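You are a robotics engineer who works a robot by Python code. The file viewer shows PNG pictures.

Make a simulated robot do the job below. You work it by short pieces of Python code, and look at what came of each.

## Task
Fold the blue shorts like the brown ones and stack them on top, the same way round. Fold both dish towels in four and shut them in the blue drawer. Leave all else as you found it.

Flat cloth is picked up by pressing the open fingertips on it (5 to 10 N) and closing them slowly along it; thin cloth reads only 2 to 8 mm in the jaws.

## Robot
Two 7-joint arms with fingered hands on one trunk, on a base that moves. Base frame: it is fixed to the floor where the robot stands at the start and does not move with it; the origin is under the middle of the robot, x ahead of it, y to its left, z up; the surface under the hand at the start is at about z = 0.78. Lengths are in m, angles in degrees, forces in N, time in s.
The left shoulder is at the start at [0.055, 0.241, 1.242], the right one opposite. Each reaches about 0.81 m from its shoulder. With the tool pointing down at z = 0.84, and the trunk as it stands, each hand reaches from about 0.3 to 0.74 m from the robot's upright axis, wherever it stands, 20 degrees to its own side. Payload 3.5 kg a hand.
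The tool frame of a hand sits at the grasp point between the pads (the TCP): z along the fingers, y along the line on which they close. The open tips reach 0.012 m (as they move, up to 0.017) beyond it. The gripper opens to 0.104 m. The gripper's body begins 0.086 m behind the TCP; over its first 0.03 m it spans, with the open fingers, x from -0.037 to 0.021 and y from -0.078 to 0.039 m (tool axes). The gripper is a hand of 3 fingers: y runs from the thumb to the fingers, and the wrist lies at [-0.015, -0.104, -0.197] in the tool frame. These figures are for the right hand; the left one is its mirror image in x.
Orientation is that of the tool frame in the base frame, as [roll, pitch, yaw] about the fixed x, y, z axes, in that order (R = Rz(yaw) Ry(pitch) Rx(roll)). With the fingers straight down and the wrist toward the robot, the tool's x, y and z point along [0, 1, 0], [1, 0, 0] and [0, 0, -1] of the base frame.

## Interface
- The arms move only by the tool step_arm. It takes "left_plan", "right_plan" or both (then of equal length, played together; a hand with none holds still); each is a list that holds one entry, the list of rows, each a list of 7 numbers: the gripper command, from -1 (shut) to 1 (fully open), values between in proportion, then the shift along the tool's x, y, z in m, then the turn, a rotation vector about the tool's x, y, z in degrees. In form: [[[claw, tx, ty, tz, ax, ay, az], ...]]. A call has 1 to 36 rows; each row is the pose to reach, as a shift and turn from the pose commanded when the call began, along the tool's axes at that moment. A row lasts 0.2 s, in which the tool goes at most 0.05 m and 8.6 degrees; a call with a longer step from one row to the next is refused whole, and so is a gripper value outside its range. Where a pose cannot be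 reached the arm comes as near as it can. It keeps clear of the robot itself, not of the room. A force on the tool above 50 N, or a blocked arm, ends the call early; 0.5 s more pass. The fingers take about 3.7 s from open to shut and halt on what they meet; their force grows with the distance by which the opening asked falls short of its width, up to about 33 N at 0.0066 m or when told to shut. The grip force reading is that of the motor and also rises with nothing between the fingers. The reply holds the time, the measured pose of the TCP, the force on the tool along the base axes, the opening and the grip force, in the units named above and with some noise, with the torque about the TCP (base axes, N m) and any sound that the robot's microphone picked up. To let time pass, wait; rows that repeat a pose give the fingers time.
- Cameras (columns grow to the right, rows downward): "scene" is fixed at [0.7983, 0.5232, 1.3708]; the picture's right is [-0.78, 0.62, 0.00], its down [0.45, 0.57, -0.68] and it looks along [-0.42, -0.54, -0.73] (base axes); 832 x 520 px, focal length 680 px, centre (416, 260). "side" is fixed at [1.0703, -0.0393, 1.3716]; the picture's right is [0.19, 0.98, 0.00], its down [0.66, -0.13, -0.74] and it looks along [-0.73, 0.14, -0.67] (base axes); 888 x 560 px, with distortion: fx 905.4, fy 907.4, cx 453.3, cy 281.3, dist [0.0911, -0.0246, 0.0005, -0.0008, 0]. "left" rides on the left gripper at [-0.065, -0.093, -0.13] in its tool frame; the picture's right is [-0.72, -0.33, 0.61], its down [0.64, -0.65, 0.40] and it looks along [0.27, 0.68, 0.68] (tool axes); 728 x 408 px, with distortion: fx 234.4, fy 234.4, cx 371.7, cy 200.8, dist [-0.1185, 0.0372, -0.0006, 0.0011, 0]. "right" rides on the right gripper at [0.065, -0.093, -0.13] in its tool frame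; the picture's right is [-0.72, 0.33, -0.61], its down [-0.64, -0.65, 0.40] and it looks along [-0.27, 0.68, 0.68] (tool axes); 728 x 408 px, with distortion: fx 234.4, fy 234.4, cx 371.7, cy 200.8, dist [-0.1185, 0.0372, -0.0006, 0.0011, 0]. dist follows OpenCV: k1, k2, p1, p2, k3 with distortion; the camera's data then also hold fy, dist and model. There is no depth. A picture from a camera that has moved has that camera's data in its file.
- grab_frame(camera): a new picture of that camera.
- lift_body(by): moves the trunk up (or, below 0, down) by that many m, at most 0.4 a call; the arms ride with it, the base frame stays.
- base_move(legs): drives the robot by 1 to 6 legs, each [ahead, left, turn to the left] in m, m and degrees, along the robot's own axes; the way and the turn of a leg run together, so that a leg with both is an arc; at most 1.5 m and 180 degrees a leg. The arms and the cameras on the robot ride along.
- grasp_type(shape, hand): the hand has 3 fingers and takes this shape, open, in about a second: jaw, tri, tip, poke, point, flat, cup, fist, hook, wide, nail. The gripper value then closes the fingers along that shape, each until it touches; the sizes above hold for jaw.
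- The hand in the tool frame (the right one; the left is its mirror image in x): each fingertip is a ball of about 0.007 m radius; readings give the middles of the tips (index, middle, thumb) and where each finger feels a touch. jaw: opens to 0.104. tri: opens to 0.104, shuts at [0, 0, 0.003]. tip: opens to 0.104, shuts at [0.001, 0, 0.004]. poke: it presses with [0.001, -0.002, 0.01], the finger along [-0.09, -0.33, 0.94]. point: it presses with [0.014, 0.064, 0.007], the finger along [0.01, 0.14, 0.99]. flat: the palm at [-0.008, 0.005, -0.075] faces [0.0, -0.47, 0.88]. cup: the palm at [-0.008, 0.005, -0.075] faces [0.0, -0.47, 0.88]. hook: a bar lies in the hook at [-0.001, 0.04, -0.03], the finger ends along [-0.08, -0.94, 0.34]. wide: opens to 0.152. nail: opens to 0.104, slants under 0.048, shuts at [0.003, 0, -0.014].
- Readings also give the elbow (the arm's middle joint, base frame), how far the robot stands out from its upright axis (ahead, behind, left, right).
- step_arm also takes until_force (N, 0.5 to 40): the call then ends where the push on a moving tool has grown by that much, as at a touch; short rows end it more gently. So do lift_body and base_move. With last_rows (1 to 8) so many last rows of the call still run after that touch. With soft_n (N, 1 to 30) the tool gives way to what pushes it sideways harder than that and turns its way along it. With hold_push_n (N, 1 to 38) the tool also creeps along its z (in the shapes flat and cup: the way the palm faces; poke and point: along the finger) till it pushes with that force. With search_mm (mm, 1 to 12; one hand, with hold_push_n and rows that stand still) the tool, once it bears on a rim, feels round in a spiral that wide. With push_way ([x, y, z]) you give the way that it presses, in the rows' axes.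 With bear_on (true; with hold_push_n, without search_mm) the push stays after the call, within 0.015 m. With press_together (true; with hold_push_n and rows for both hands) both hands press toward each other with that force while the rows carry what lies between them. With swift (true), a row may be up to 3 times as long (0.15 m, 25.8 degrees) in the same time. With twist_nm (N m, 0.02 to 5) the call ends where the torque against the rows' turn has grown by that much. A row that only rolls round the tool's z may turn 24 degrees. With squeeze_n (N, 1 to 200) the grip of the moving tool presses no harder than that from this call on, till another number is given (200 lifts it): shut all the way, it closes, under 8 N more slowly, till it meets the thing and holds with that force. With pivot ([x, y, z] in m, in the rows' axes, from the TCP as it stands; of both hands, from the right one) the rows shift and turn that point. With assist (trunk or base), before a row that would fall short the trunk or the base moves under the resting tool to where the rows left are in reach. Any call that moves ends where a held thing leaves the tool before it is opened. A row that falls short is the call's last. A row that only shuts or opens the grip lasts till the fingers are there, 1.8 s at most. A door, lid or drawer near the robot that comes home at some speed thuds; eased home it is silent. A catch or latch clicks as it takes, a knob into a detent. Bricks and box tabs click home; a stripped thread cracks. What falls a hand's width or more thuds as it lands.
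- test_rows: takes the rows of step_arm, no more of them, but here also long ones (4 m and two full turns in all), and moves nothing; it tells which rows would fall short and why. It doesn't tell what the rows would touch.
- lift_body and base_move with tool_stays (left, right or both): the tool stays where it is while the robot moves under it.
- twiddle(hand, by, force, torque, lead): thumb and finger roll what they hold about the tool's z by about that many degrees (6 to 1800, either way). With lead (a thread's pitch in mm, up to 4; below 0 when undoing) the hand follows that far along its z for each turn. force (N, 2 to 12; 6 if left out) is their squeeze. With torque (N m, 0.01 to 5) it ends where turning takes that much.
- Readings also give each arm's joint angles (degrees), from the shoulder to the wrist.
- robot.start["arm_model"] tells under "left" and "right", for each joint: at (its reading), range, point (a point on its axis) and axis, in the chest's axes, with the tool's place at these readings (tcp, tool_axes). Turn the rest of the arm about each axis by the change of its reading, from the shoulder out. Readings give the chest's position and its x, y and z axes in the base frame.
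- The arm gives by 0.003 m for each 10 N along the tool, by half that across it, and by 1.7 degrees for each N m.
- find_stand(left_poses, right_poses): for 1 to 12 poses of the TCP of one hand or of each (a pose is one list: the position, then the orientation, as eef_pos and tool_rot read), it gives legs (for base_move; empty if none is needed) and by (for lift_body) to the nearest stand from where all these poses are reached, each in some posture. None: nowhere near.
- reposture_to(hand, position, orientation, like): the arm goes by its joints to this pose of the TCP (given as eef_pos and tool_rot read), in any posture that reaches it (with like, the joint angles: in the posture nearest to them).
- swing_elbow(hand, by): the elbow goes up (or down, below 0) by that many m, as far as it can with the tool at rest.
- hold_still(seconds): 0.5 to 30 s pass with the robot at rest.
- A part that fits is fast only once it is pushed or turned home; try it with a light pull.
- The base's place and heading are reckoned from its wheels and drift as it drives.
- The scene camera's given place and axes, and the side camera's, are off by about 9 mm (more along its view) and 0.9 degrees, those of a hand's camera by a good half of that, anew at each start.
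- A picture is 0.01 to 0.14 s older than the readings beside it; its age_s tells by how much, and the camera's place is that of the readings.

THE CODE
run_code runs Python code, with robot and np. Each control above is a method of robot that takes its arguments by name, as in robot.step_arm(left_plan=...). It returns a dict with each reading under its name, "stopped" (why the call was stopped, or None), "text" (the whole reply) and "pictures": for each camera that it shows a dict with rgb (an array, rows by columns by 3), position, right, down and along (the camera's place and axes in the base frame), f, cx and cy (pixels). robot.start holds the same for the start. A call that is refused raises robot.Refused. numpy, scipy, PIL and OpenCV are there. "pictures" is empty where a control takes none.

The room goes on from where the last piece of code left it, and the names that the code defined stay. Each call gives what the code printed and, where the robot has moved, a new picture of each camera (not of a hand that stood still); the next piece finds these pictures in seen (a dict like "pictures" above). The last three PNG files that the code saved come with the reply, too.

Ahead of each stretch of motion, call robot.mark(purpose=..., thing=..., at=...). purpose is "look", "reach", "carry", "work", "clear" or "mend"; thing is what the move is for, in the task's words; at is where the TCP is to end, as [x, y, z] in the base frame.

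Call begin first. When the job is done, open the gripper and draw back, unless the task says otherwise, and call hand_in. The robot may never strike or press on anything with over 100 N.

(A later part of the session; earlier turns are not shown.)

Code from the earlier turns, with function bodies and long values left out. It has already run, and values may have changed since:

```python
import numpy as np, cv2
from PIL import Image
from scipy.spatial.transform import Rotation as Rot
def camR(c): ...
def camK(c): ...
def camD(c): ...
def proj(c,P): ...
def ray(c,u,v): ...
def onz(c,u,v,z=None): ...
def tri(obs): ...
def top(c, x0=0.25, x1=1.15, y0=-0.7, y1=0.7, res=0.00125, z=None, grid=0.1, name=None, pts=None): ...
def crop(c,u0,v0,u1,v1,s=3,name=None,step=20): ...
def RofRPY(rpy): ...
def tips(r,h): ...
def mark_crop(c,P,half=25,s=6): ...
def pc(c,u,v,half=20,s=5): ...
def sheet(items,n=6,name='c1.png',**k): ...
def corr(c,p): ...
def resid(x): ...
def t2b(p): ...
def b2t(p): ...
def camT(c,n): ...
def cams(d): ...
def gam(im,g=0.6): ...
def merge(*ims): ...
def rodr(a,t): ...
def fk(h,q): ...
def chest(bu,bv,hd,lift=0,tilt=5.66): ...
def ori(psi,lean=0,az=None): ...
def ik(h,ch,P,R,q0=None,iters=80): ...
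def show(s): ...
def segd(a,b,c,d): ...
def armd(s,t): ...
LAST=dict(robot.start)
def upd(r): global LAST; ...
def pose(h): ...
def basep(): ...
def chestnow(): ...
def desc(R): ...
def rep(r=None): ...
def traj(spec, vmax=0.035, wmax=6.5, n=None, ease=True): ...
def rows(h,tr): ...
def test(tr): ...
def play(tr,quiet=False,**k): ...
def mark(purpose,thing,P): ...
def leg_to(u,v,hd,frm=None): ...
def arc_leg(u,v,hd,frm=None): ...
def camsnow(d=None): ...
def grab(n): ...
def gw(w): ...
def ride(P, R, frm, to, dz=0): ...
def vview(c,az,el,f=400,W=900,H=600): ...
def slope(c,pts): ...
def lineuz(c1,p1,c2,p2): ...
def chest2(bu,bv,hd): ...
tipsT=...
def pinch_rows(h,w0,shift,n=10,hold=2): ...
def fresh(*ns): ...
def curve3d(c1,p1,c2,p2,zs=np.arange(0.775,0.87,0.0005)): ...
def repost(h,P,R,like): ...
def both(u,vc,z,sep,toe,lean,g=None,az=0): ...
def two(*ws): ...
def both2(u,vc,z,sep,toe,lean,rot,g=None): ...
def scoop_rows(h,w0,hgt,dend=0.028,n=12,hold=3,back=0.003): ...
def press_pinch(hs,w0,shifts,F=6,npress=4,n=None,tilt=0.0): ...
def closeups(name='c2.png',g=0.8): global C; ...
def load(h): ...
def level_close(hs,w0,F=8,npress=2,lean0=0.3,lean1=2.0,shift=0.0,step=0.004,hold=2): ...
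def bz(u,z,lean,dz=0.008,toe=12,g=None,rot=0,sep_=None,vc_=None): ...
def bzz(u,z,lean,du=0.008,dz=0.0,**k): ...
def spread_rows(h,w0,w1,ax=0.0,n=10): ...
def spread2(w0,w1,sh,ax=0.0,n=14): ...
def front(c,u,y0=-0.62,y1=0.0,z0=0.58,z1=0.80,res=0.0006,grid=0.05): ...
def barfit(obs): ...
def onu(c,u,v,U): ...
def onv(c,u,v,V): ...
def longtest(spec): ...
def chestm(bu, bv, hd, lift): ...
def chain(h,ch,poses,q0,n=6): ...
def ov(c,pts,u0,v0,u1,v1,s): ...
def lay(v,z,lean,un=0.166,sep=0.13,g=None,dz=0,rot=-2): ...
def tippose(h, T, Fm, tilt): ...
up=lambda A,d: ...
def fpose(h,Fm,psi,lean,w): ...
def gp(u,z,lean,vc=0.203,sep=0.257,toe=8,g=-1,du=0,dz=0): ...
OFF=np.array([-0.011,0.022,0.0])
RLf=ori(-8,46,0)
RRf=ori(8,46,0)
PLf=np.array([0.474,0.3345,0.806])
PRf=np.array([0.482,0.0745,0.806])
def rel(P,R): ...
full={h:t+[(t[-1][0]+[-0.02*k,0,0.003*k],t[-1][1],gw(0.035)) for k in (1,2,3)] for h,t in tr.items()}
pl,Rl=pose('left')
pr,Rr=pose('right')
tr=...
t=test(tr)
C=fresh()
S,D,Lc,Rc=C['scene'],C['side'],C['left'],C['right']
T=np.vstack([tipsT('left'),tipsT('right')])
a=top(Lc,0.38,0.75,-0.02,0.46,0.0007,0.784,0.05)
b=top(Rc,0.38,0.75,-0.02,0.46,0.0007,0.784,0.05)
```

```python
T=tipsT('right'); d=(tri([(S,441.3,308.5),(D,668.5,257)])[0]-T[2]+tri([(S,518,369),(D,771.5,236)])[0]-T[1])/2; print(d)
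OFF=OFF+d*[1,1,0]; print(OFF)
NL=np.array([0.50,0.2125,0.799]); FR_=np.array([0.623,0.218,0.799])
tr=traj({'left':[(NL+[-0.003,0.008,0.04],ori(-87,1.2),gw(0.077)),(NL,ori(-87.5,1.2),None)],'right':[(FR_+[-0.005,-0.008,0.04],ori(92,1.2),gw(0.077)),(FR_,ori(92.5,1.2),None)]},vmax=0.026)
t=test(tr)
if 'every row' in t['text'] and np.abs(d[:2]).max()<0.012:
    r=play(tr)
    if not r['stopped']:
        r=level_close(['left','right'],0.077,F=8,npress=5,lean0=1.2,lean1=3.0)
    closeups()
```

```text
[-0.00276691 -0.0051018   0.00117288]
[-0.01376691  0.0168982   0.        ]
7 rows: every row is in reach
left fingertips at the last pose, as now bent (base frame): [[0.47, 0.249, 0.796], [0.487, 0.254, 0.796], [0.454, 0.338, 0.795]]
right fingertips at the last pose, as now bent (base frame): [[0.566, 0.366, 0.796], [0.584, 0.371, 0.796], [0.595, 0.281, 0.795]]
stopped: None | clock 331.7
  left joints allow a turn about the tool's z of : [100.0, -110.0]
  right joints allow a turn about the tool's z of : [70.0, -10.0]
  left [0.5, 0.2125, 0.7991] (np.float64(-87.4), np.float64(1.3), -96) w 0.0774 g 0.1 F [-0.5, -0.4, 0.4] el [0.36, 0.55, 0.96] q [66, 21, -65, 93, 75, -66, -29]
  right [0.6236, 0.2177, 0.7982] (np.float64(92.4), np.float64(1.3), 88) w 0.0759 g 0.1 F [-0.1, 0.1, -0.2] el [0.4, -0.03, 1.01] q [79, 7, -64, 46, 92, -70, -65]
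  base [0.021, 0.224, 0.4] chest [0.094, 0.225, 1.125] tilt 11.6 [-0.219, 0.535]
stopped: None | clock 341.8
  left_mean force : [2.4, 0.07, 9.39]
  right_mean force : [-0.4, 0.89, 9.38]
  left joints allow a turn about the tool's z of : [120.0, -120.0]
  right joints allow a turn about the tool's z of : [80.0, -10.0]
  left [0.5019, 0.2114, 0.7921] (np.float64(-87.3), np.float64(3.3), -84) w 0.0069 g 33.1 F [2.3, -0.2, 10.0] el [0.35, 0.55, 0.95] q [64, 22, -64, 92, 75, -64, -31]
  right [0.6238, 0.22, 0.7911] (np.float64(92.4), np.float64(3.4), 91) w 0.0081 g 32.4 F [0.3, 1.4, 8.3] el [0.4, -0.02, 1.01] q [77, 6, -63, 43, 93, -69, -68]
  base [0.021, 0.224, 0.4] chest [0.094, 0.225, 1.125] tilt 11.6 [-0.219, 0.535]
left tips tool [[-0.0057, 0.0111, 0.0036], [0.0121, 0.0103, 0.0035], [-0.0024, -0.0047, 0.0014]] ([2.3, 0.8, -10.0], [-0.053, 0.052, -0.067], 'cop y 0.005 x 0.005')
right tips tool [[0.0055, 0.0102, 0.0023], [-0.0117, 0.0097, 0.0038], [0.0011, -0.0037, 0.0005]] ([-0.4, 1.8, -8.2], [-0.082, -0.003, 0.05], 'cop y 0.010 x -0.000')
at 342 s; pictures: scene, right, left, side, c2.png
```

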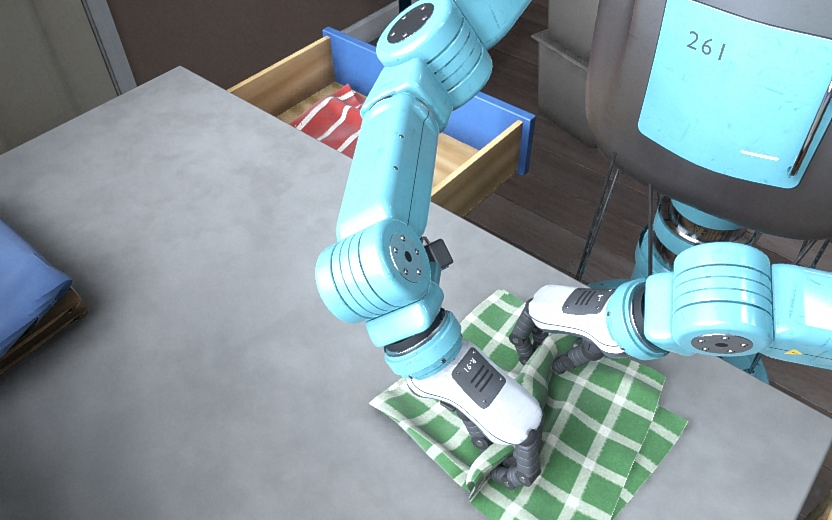

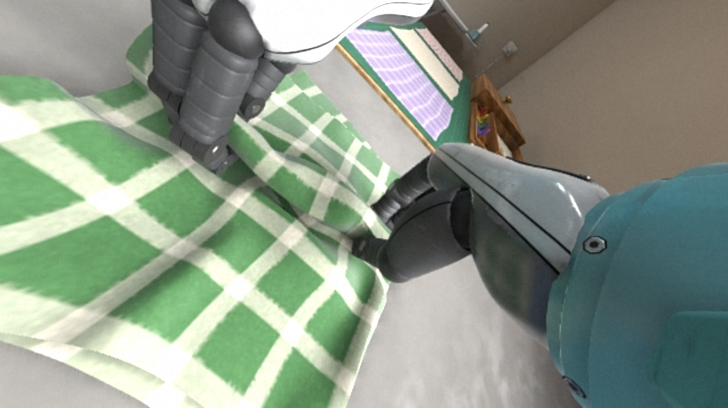

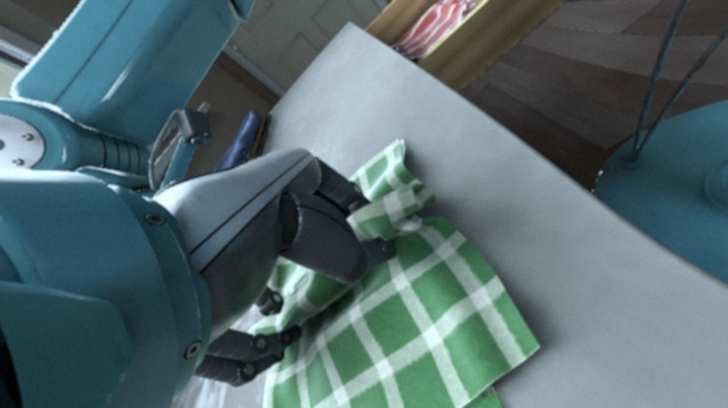

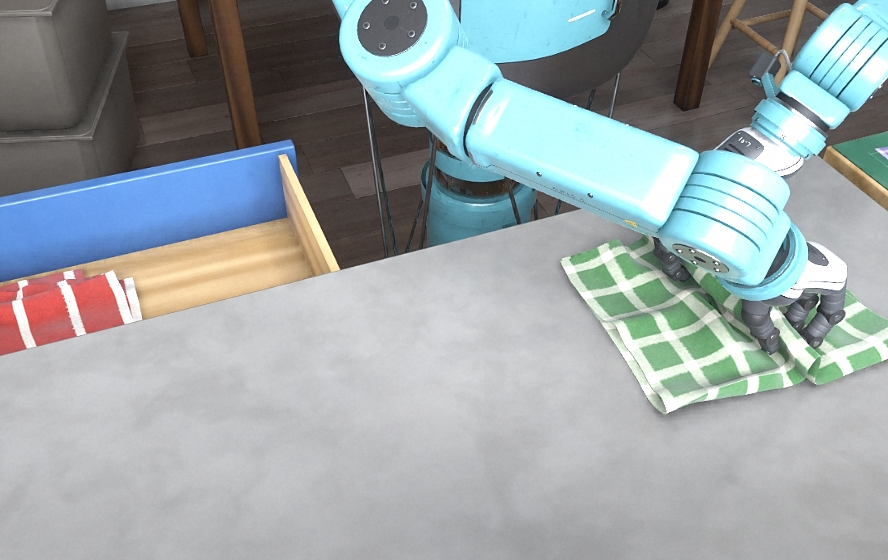

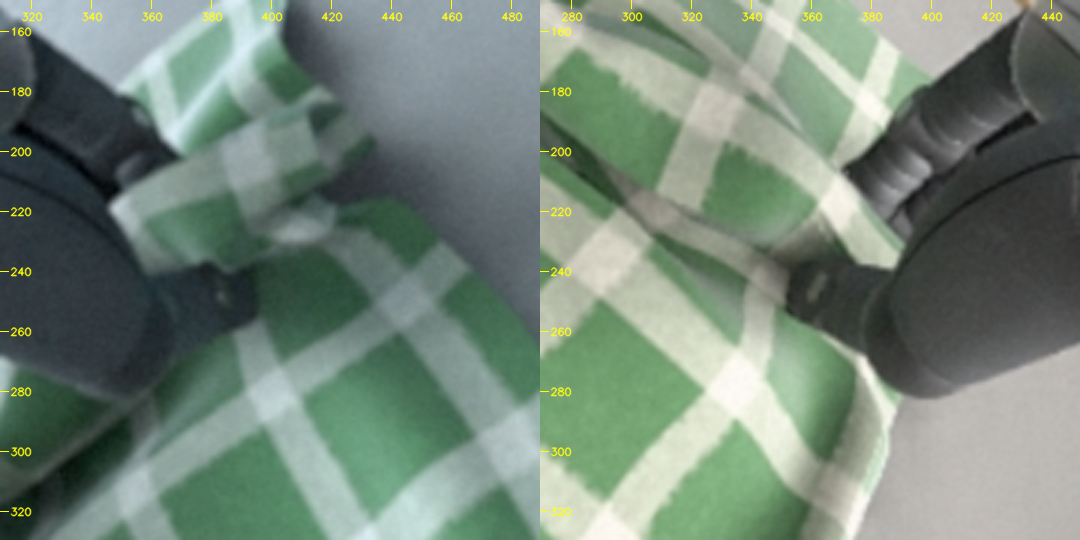

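```python
pl,Rl=pose('left'); pr,Rr=pose('right')
mark('work','green dish towel',pr+[0,0,0.17])
r=play(traj({'left':[(pl+[0,0,0.06],None,-1)],'right':[(pr+[0,0,0.06],None,-1)]},vmax=0.014))
C=fresh(); S,D,Lc,Rc=C['scene'],C['side'],C['left'],C['right']
Image.fromarray(gam(crop(Lc,250,100,600,408,3),0.8)).save('a.png')
crop(S,370,250,720,520,3,'b.png')
crop(D,540,170,888,430,3,'c.png')
```

```text
stopped: None | clock 344.1
  left joints allow a turn about the tool's z of : [110.0, -100.0]
  right joints allow a turn about the tool's z of : [80.0, -10.0]
  left [0.5005, 0.2118, 0.8476] (np.float64(-87.4), np.float64(2.8), -87) w 0.0033 g 32.9 F [-0.6, 0.1, -0.4] el [0.36, 0.56, 0.98] q [69, 22, -62, 97, 77, -70, -25]
  right [0.6232, 0.2189, 0.8461] (np.float64(92.4), np.float64(3.0), 92) w 0.0069 g 33.0 F [0.1, 0.3, -0.7] el [0.4, -0.04, 1.03] q [81, 9, -62, 51, 92, -74, -60]
  base [0.021, 0.224, 0.4] chest [0.095, 0.225, 1.125] tilt 11.6 [-0.219, 0.535]
at 344 s; pictures: scene, right, left, side, a.png, b.png, c.png
```

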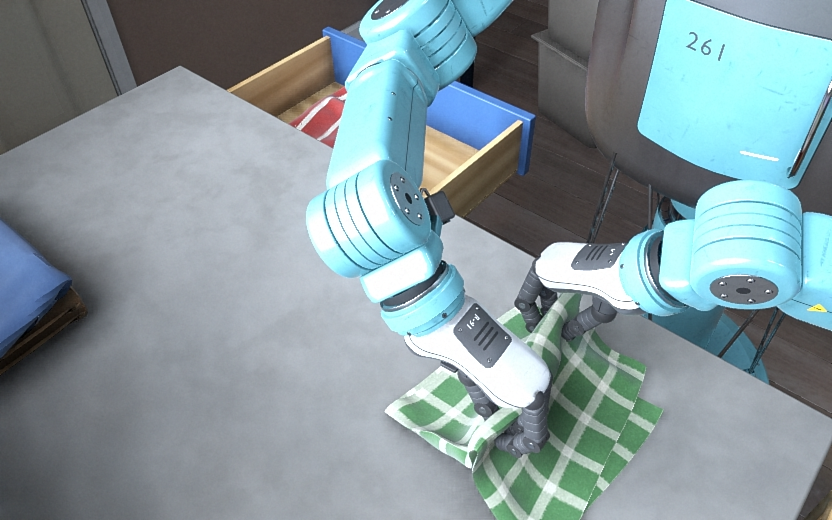

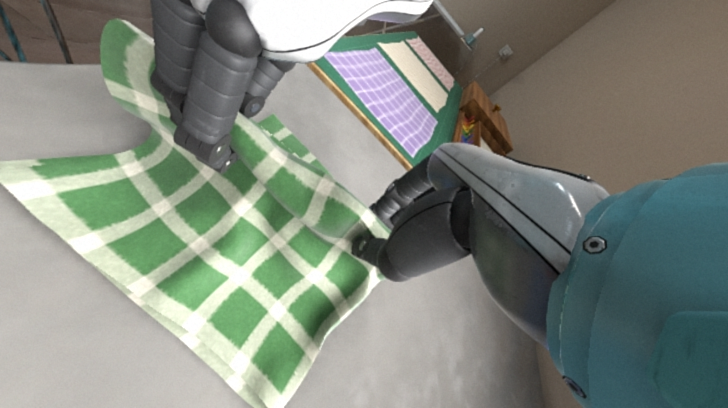

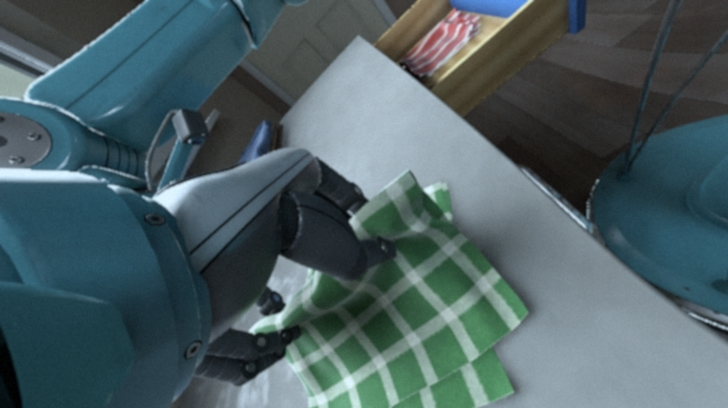

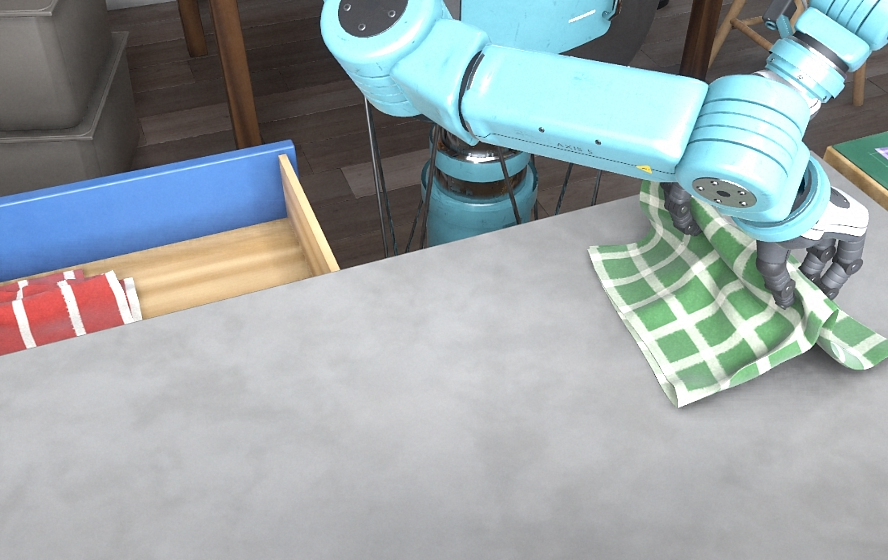

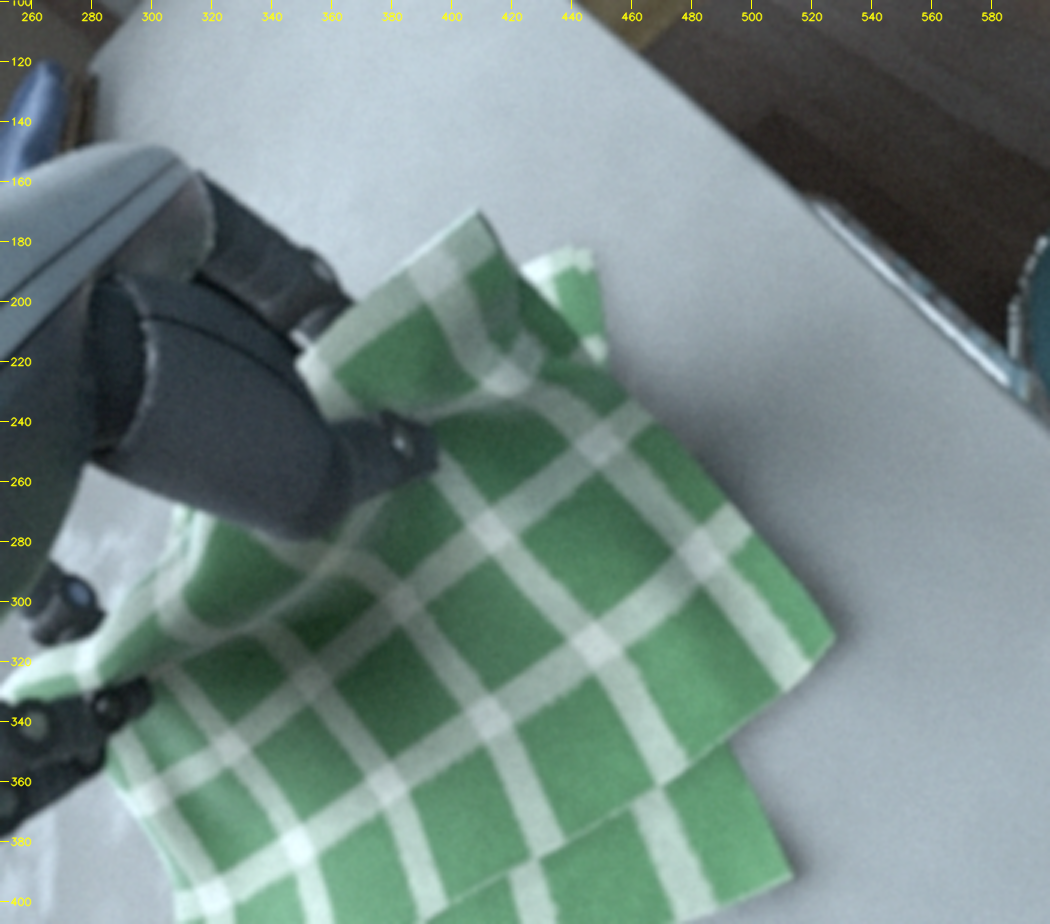

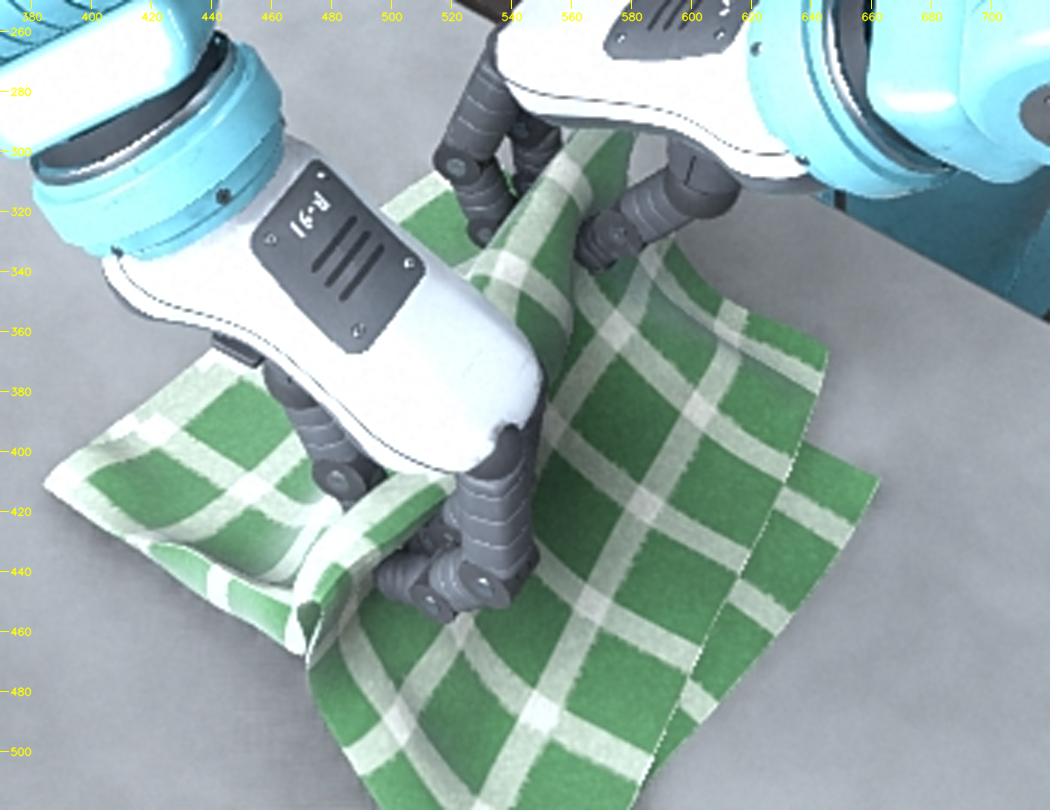

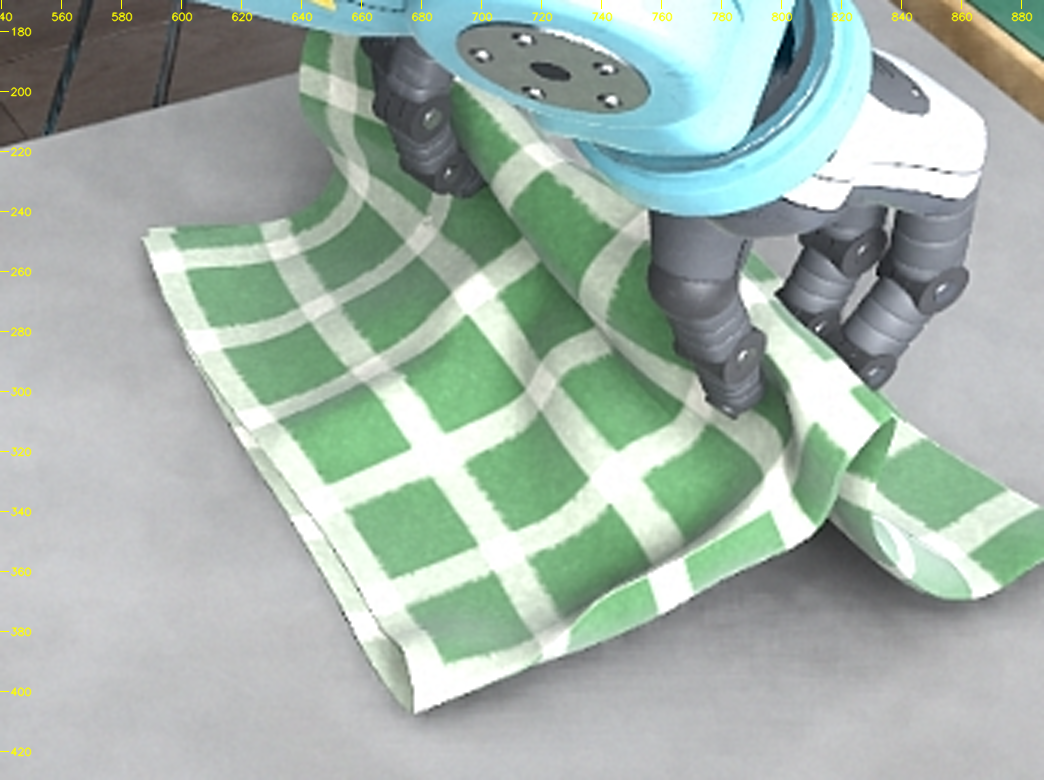

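```python
pl,Rl=pose('left'); pr,Rr=pose('right')
tr=traj({'left':[(pl+[-0.008,0,0.06],None,-1),(pl+[-0.035,0,0.115],None,-1)],'right':[(pr+[-0.008,0,0.06],None,-1),(pr+[-0.035,0,0.115],None,-1)]},vmax=0.018)
t=test(tr)
if 'every row' in t['text']: r=play(tr)
C=fresh(); S,D,Lc,Rc=C['scene'],C['side'],C['left'],C['right']
Image.fromarray(gam(crop(Lc,250,100,600,408,3),0.8)).save('a.png')
crop(S,400,170,750,470,3,'b.png')
crop(D,540,40,888,340,3,'c.png')
```

```text
9 rows: every row is in reach
left fingertips at the last pose, as now bent (base frame): [[0.428, 0.275, 0.959], [0.446, 0.281, 0.96], [0.428, 0.291, 0.961]]
right fingertips at the last pose, as now bent (base frame): [[0.542, 0.327, 0.958], [0.558, 0.331, 0.958], [0.55, 0.314, 0.961]]
stopped: None | clock 346.4
  left joints allow a turn about the tool's z of : [110.0, -190.0]
  right joints allow a turn about the tool's z of : [80.0, -40.0]
  left [0.4657, 0.2121, 0.9629] (np.float64(-87.5), np.float64(2.9), -86) w 0.0033 g 33.2 F [-0.5, -0.3, -0.8] el [0.39, 0.56, 1.03] q [79, 22, -56, 108, 84, -80, -11]
  right [0.5881, 0.2198, 0.9608] (np.float64(92.4), np.float64(3.0), 92) w 0.0069 g 33.4 F [0.0, 0.1, -0.7] el [0.41, -0.07, 1.07] q [88, 15, -59, 70, 95, -80, -42]
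  base [0.021, 0.224, 0.4] chest [0.094, 0.225, 1.125] tilt 11.6 [-0.219, 0.535]
at 348 s; pictures: scene, right, left, side, a.png, b.png, c.png
```

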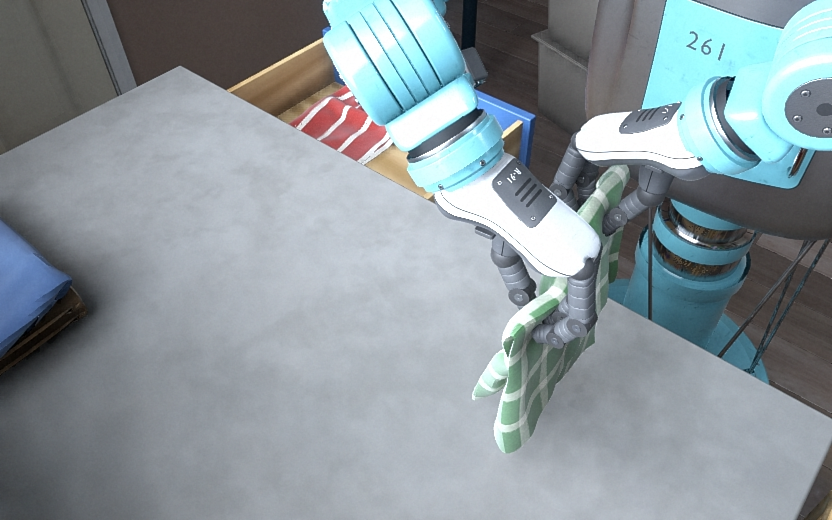

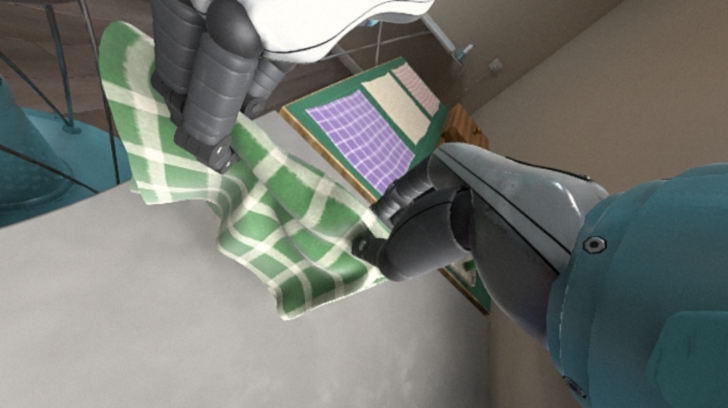

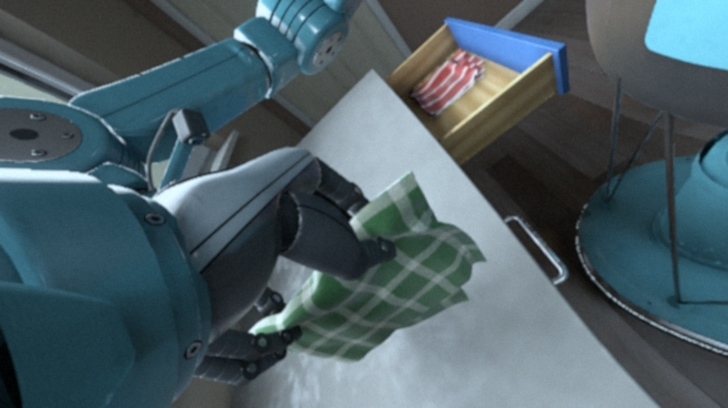

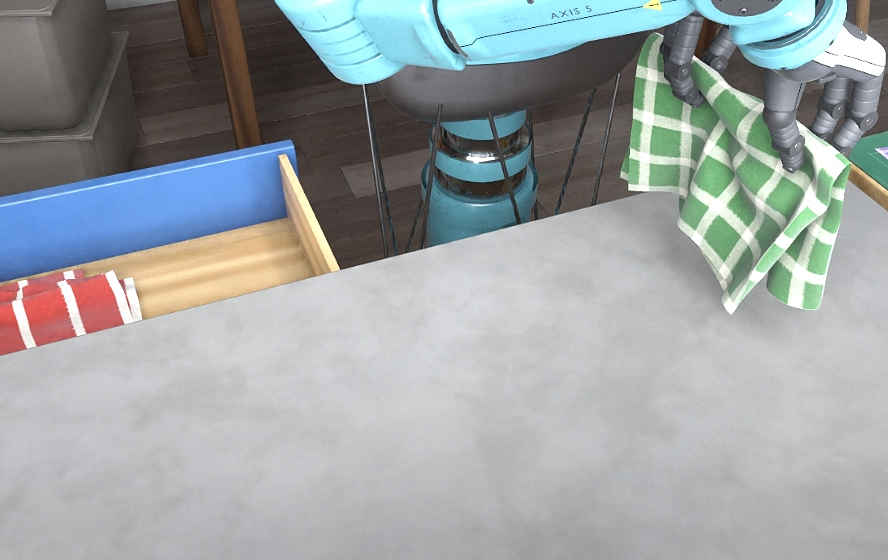

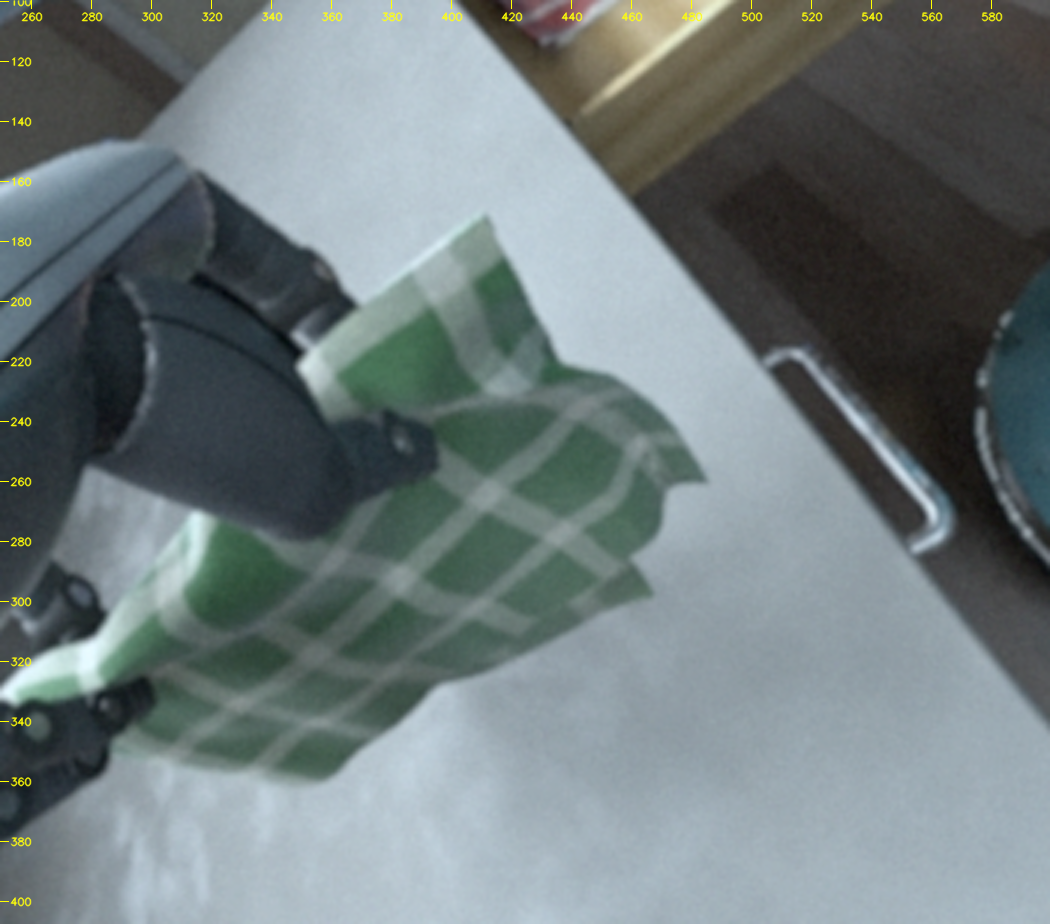

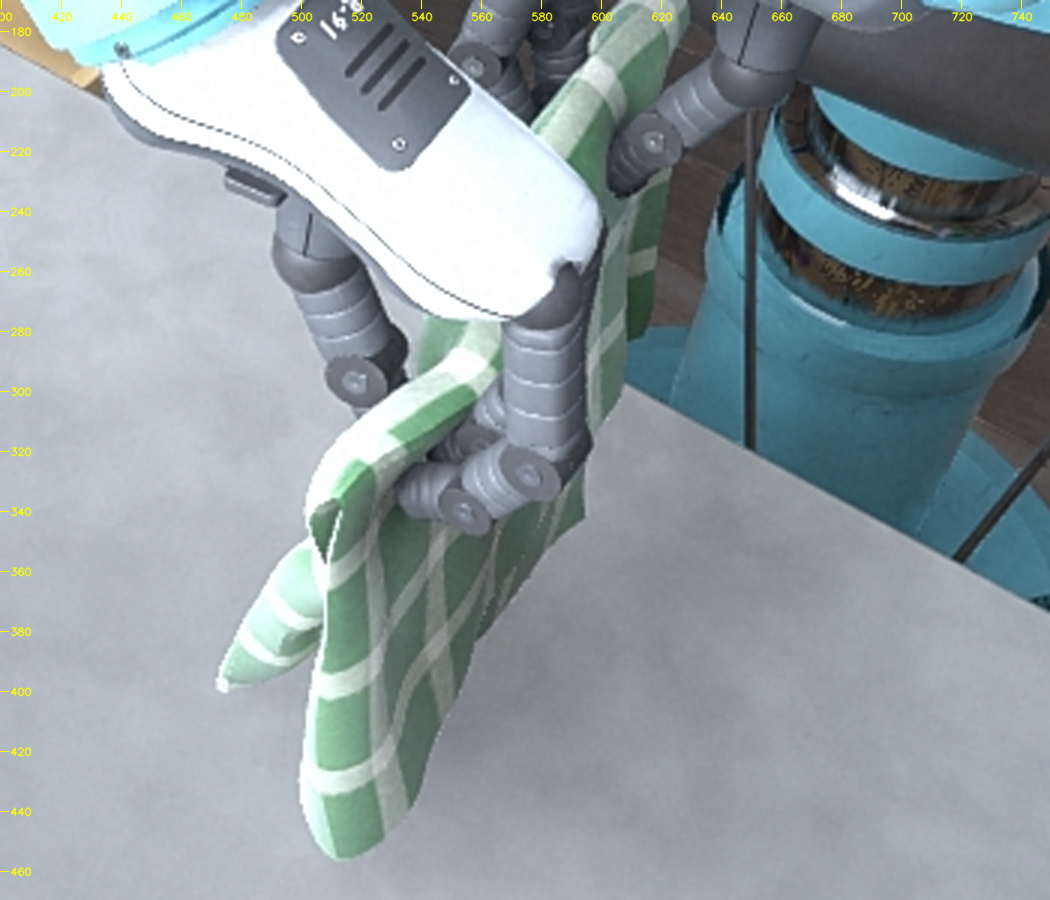

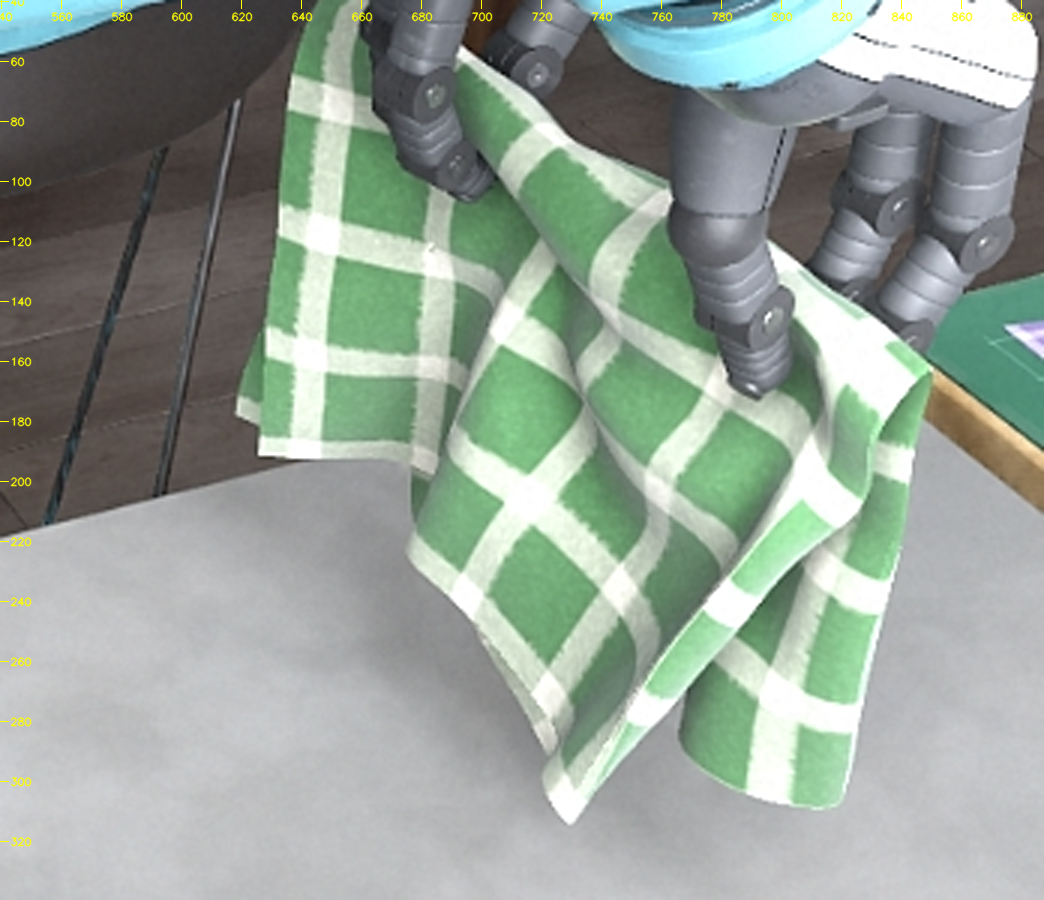

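```python
for k,o in {'R near top':[(D,626,191),(Rc,147,204)],'R near low':[(D,618,178),(Rc,131,191)],'R far':[(D,729,313),(S,473,398),(Rc,284,319)],'L far':[(D,812,308),(S,514,455)],'L near top':[(Lc,485,260),(S,616,280)],'L near low':[(Lc,467,297),(S,594,341)],'R tube':[(D,676,225),(Rc,221,250)],'crest near':[(Lc,411,171),(S,622,167)],'crest far':[(D,848,163),(S,508,337)]}.items():
    p,e=tri(o); print(k,p.round(3),np.round(e,4))
def lay(v,z,lean,un=0.17,sep=0.123,g=None,dz=0,rot=2.5,tl=0,tr_=0):
    a=np.radians(rot); Ry=lambda t:Rot.from_euler('y',t,degrees=True).as_matrix()
    return (np.array([un,v-sep/2*np.sin(a),z]),Ry(tl)@ori(-90+rot,-lean),g),(np.array([un+sep,v+sep/2*np.sin(a),z+dz]),Ry(-tr_)@ori(90+rot,lean),g)
qL=np.array(LAST['left_joint angles']); qR=np.array(LAST['right_joint angles'])
for St in ((-0.23,-0.16,0),(-0.23,-0.22,0)):
    ch=chest2(*St); print('---',St)
    W=[lay(-0.17,0.86,20),lay(-0.16,0.78,38,tr_=4),lay(-0.2,0.72,36,tr_=8),lay(-0.24,0.668,30,tr_=10)]
    a=chain('left',ch,[w[0][:2] for w in W],qL); b=chain('right',ch,[w[1][:2] for w in W],qR)
    for s in a+b: print(show(s))
```

```text
R near top [0.428 0.185 0.832] [0.0022 0.0022]
R near low [0.413 0.184 0.838] [0.0024 0.0024]
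R far [0.602 0.18  0.824] [0.0014 0.0006 0.0018]
L far [0.628 0.244 0.831] [0.0006 0.0006]
L near top [0.417 0.221 0.856] [0. 0.]
L near low [0.462 0.23  0.809] [0.0013 0.0013]
R tube [0.506 0.188 0.847] [0.0019 0.0019]
crest near [0.412 0.195 0.985] [0.0005 0.0005]
crest far [0.629 0.223 0.984] [0.001 0.001]
--- (-0.23, -0.16, 0)
err 0.000 q [79, 14, -73, 107, 71, -89, 0] el [0.14, 0.13, 1.01] wr [0.18, -0.14, 1.08]
err 0.000 q [77, 5, -86, 92, 66, -94, -2] el [0.14, 0.07, 1.0] wr [0.19, -0.2, 1.0]
err 0.000 q [72, -3, -89, 79, 61, -85, -5] el [0.12, 0.04, 0.97] wr [0.19, -0.23, 0.94]
err 0.000 q [67, -8, -91, 67, 57, -74, -10] el [0.1, 0.01, 0.95] wr [0.19, -0.25, 0.89]
err 0.000 q [66, 25, -54, 83, 99, -64, -54] el [0.1, -0.51, 0.97] wr [0.32, -0.33, 1.01]
err 0.000 q [50, 19, -45, 67, 113, -63, -89] el [0.06, -0.48, 0.91] wr [0.31, -0.36, 0.87]
err 0.000 q [47, 20, -43, 59, 114, -66, -103] el [0.05, -0.48, 0.9] wr [0.3, -0.4, 0.82]
err 0.000 q [46, 20, -44, 52, 111, -66, -111] el [0.04, -0.49, 0.9] wr [0.3, -0.43, 0.79]
--- (-0.23, -0.22, 0)
err 0.000 q [77, 25, -70, 115, 74, -90, -4] el [0.13, 0.12, 1.01] wr [0.18, -0.14, 1.08]
err 0.000 q [75, 16, -83, 102, 65, -95, -3] el [0.13, 0.07, 0.99] wr [0.19, -0.2, 1.0]
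err 0.000 q [70, 9, -87, 91, 59, -87, -6] el [0.12, 0.04, 0.96] wr [0.19, -0.23, 0.94]
err 0.000 q [65, 4, -88, 81, 55, -76, -9] el [0.11, 0.01, 0.94] wr [0.19, -0.25, 0.89]
err 0.000 q [68, 17, -57, 79, 95, -61, -51] el [0.12, -0.52, 0.97] wr [0.32, -0.33, 1.01]
err 0.000 q [52, 12, -47, 64, 109, -58, -87] el [0.07, -0.5, 0.91] wr [0.31, -0.36, 0.87]
err 0.000 q [48, 13, -45, 57, 110, -61, -101] el [0.06, -0.51, 0.89] wr [0.3, -0.4, 0.82]
err 0.000 q [47, 14, -46, 52, 108, -60, -108] el [0.05, -0.52, 0.89] wr [0.3, -0.43, 0.79]
at 348 s; pictures: none, as the robot has not moved
```

```python
mark('carry','green dish towel',(0.303,-0.25,0.675))
legs=[arc_leg(-0.2,0.10,0),arc_leg(-0.24,-0.195,0,frm=(-0.2,0.10,0))]
r=upd(robot.base_move(legs=legs)); rep(r)
C=fresh(); S,D,Lc,Rc=C['scene'],C['side'],C['left'],C['right']
pts=[(0.1048,-0.096,0.7405),(0.1048,-0.0866,0.7402),(0.105,-0.514,0.74),(0.0885,-0.538,0.748),(0.105,-0.514,0.646),(0.105,-0.096,0.646)]
Image.fromarray(ov(Lc,pts,350,100,728,408,4)).save('a.png')
T=np.vstack([tipsT('left'),tipsT('right')])
Image.fromarray(np.hstack([ov(D,T,90,10,290,280,4),cv2.resize(ov(S,T,310,0,460,135,8),(1200,1080))])).save('b.png')
```

```text
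stopped: None | clock 351.8
  left [0.2011, -0.2108, 0.9621] (np.float64(-87.6), np.float64(2.8), -88) w 0.0033 g 33.0 F [-0.6, -0.2, -0.4] el [0.12, 0.14, 1.03] q [79, 22, -56, 108, 84, -80, -11]
  right [0.3233, -0.2039, 0.9602] (np.float64(92.2), np.float64(3.0), 92) w 0.0066 g 33.1 F [0.1, 0.2, -0.7] el [0.14, -0.49, 1.07] q [88, 15, -59, 70, 95, -80, -43]
  base [-0.244, -0.197, 0.0] chest [-0.17, -0.197, 1.125] tilt 11.6 [-0.219, 0.535]
at 354 s; pictures: scene, right, left, side, a.png, b.png
```

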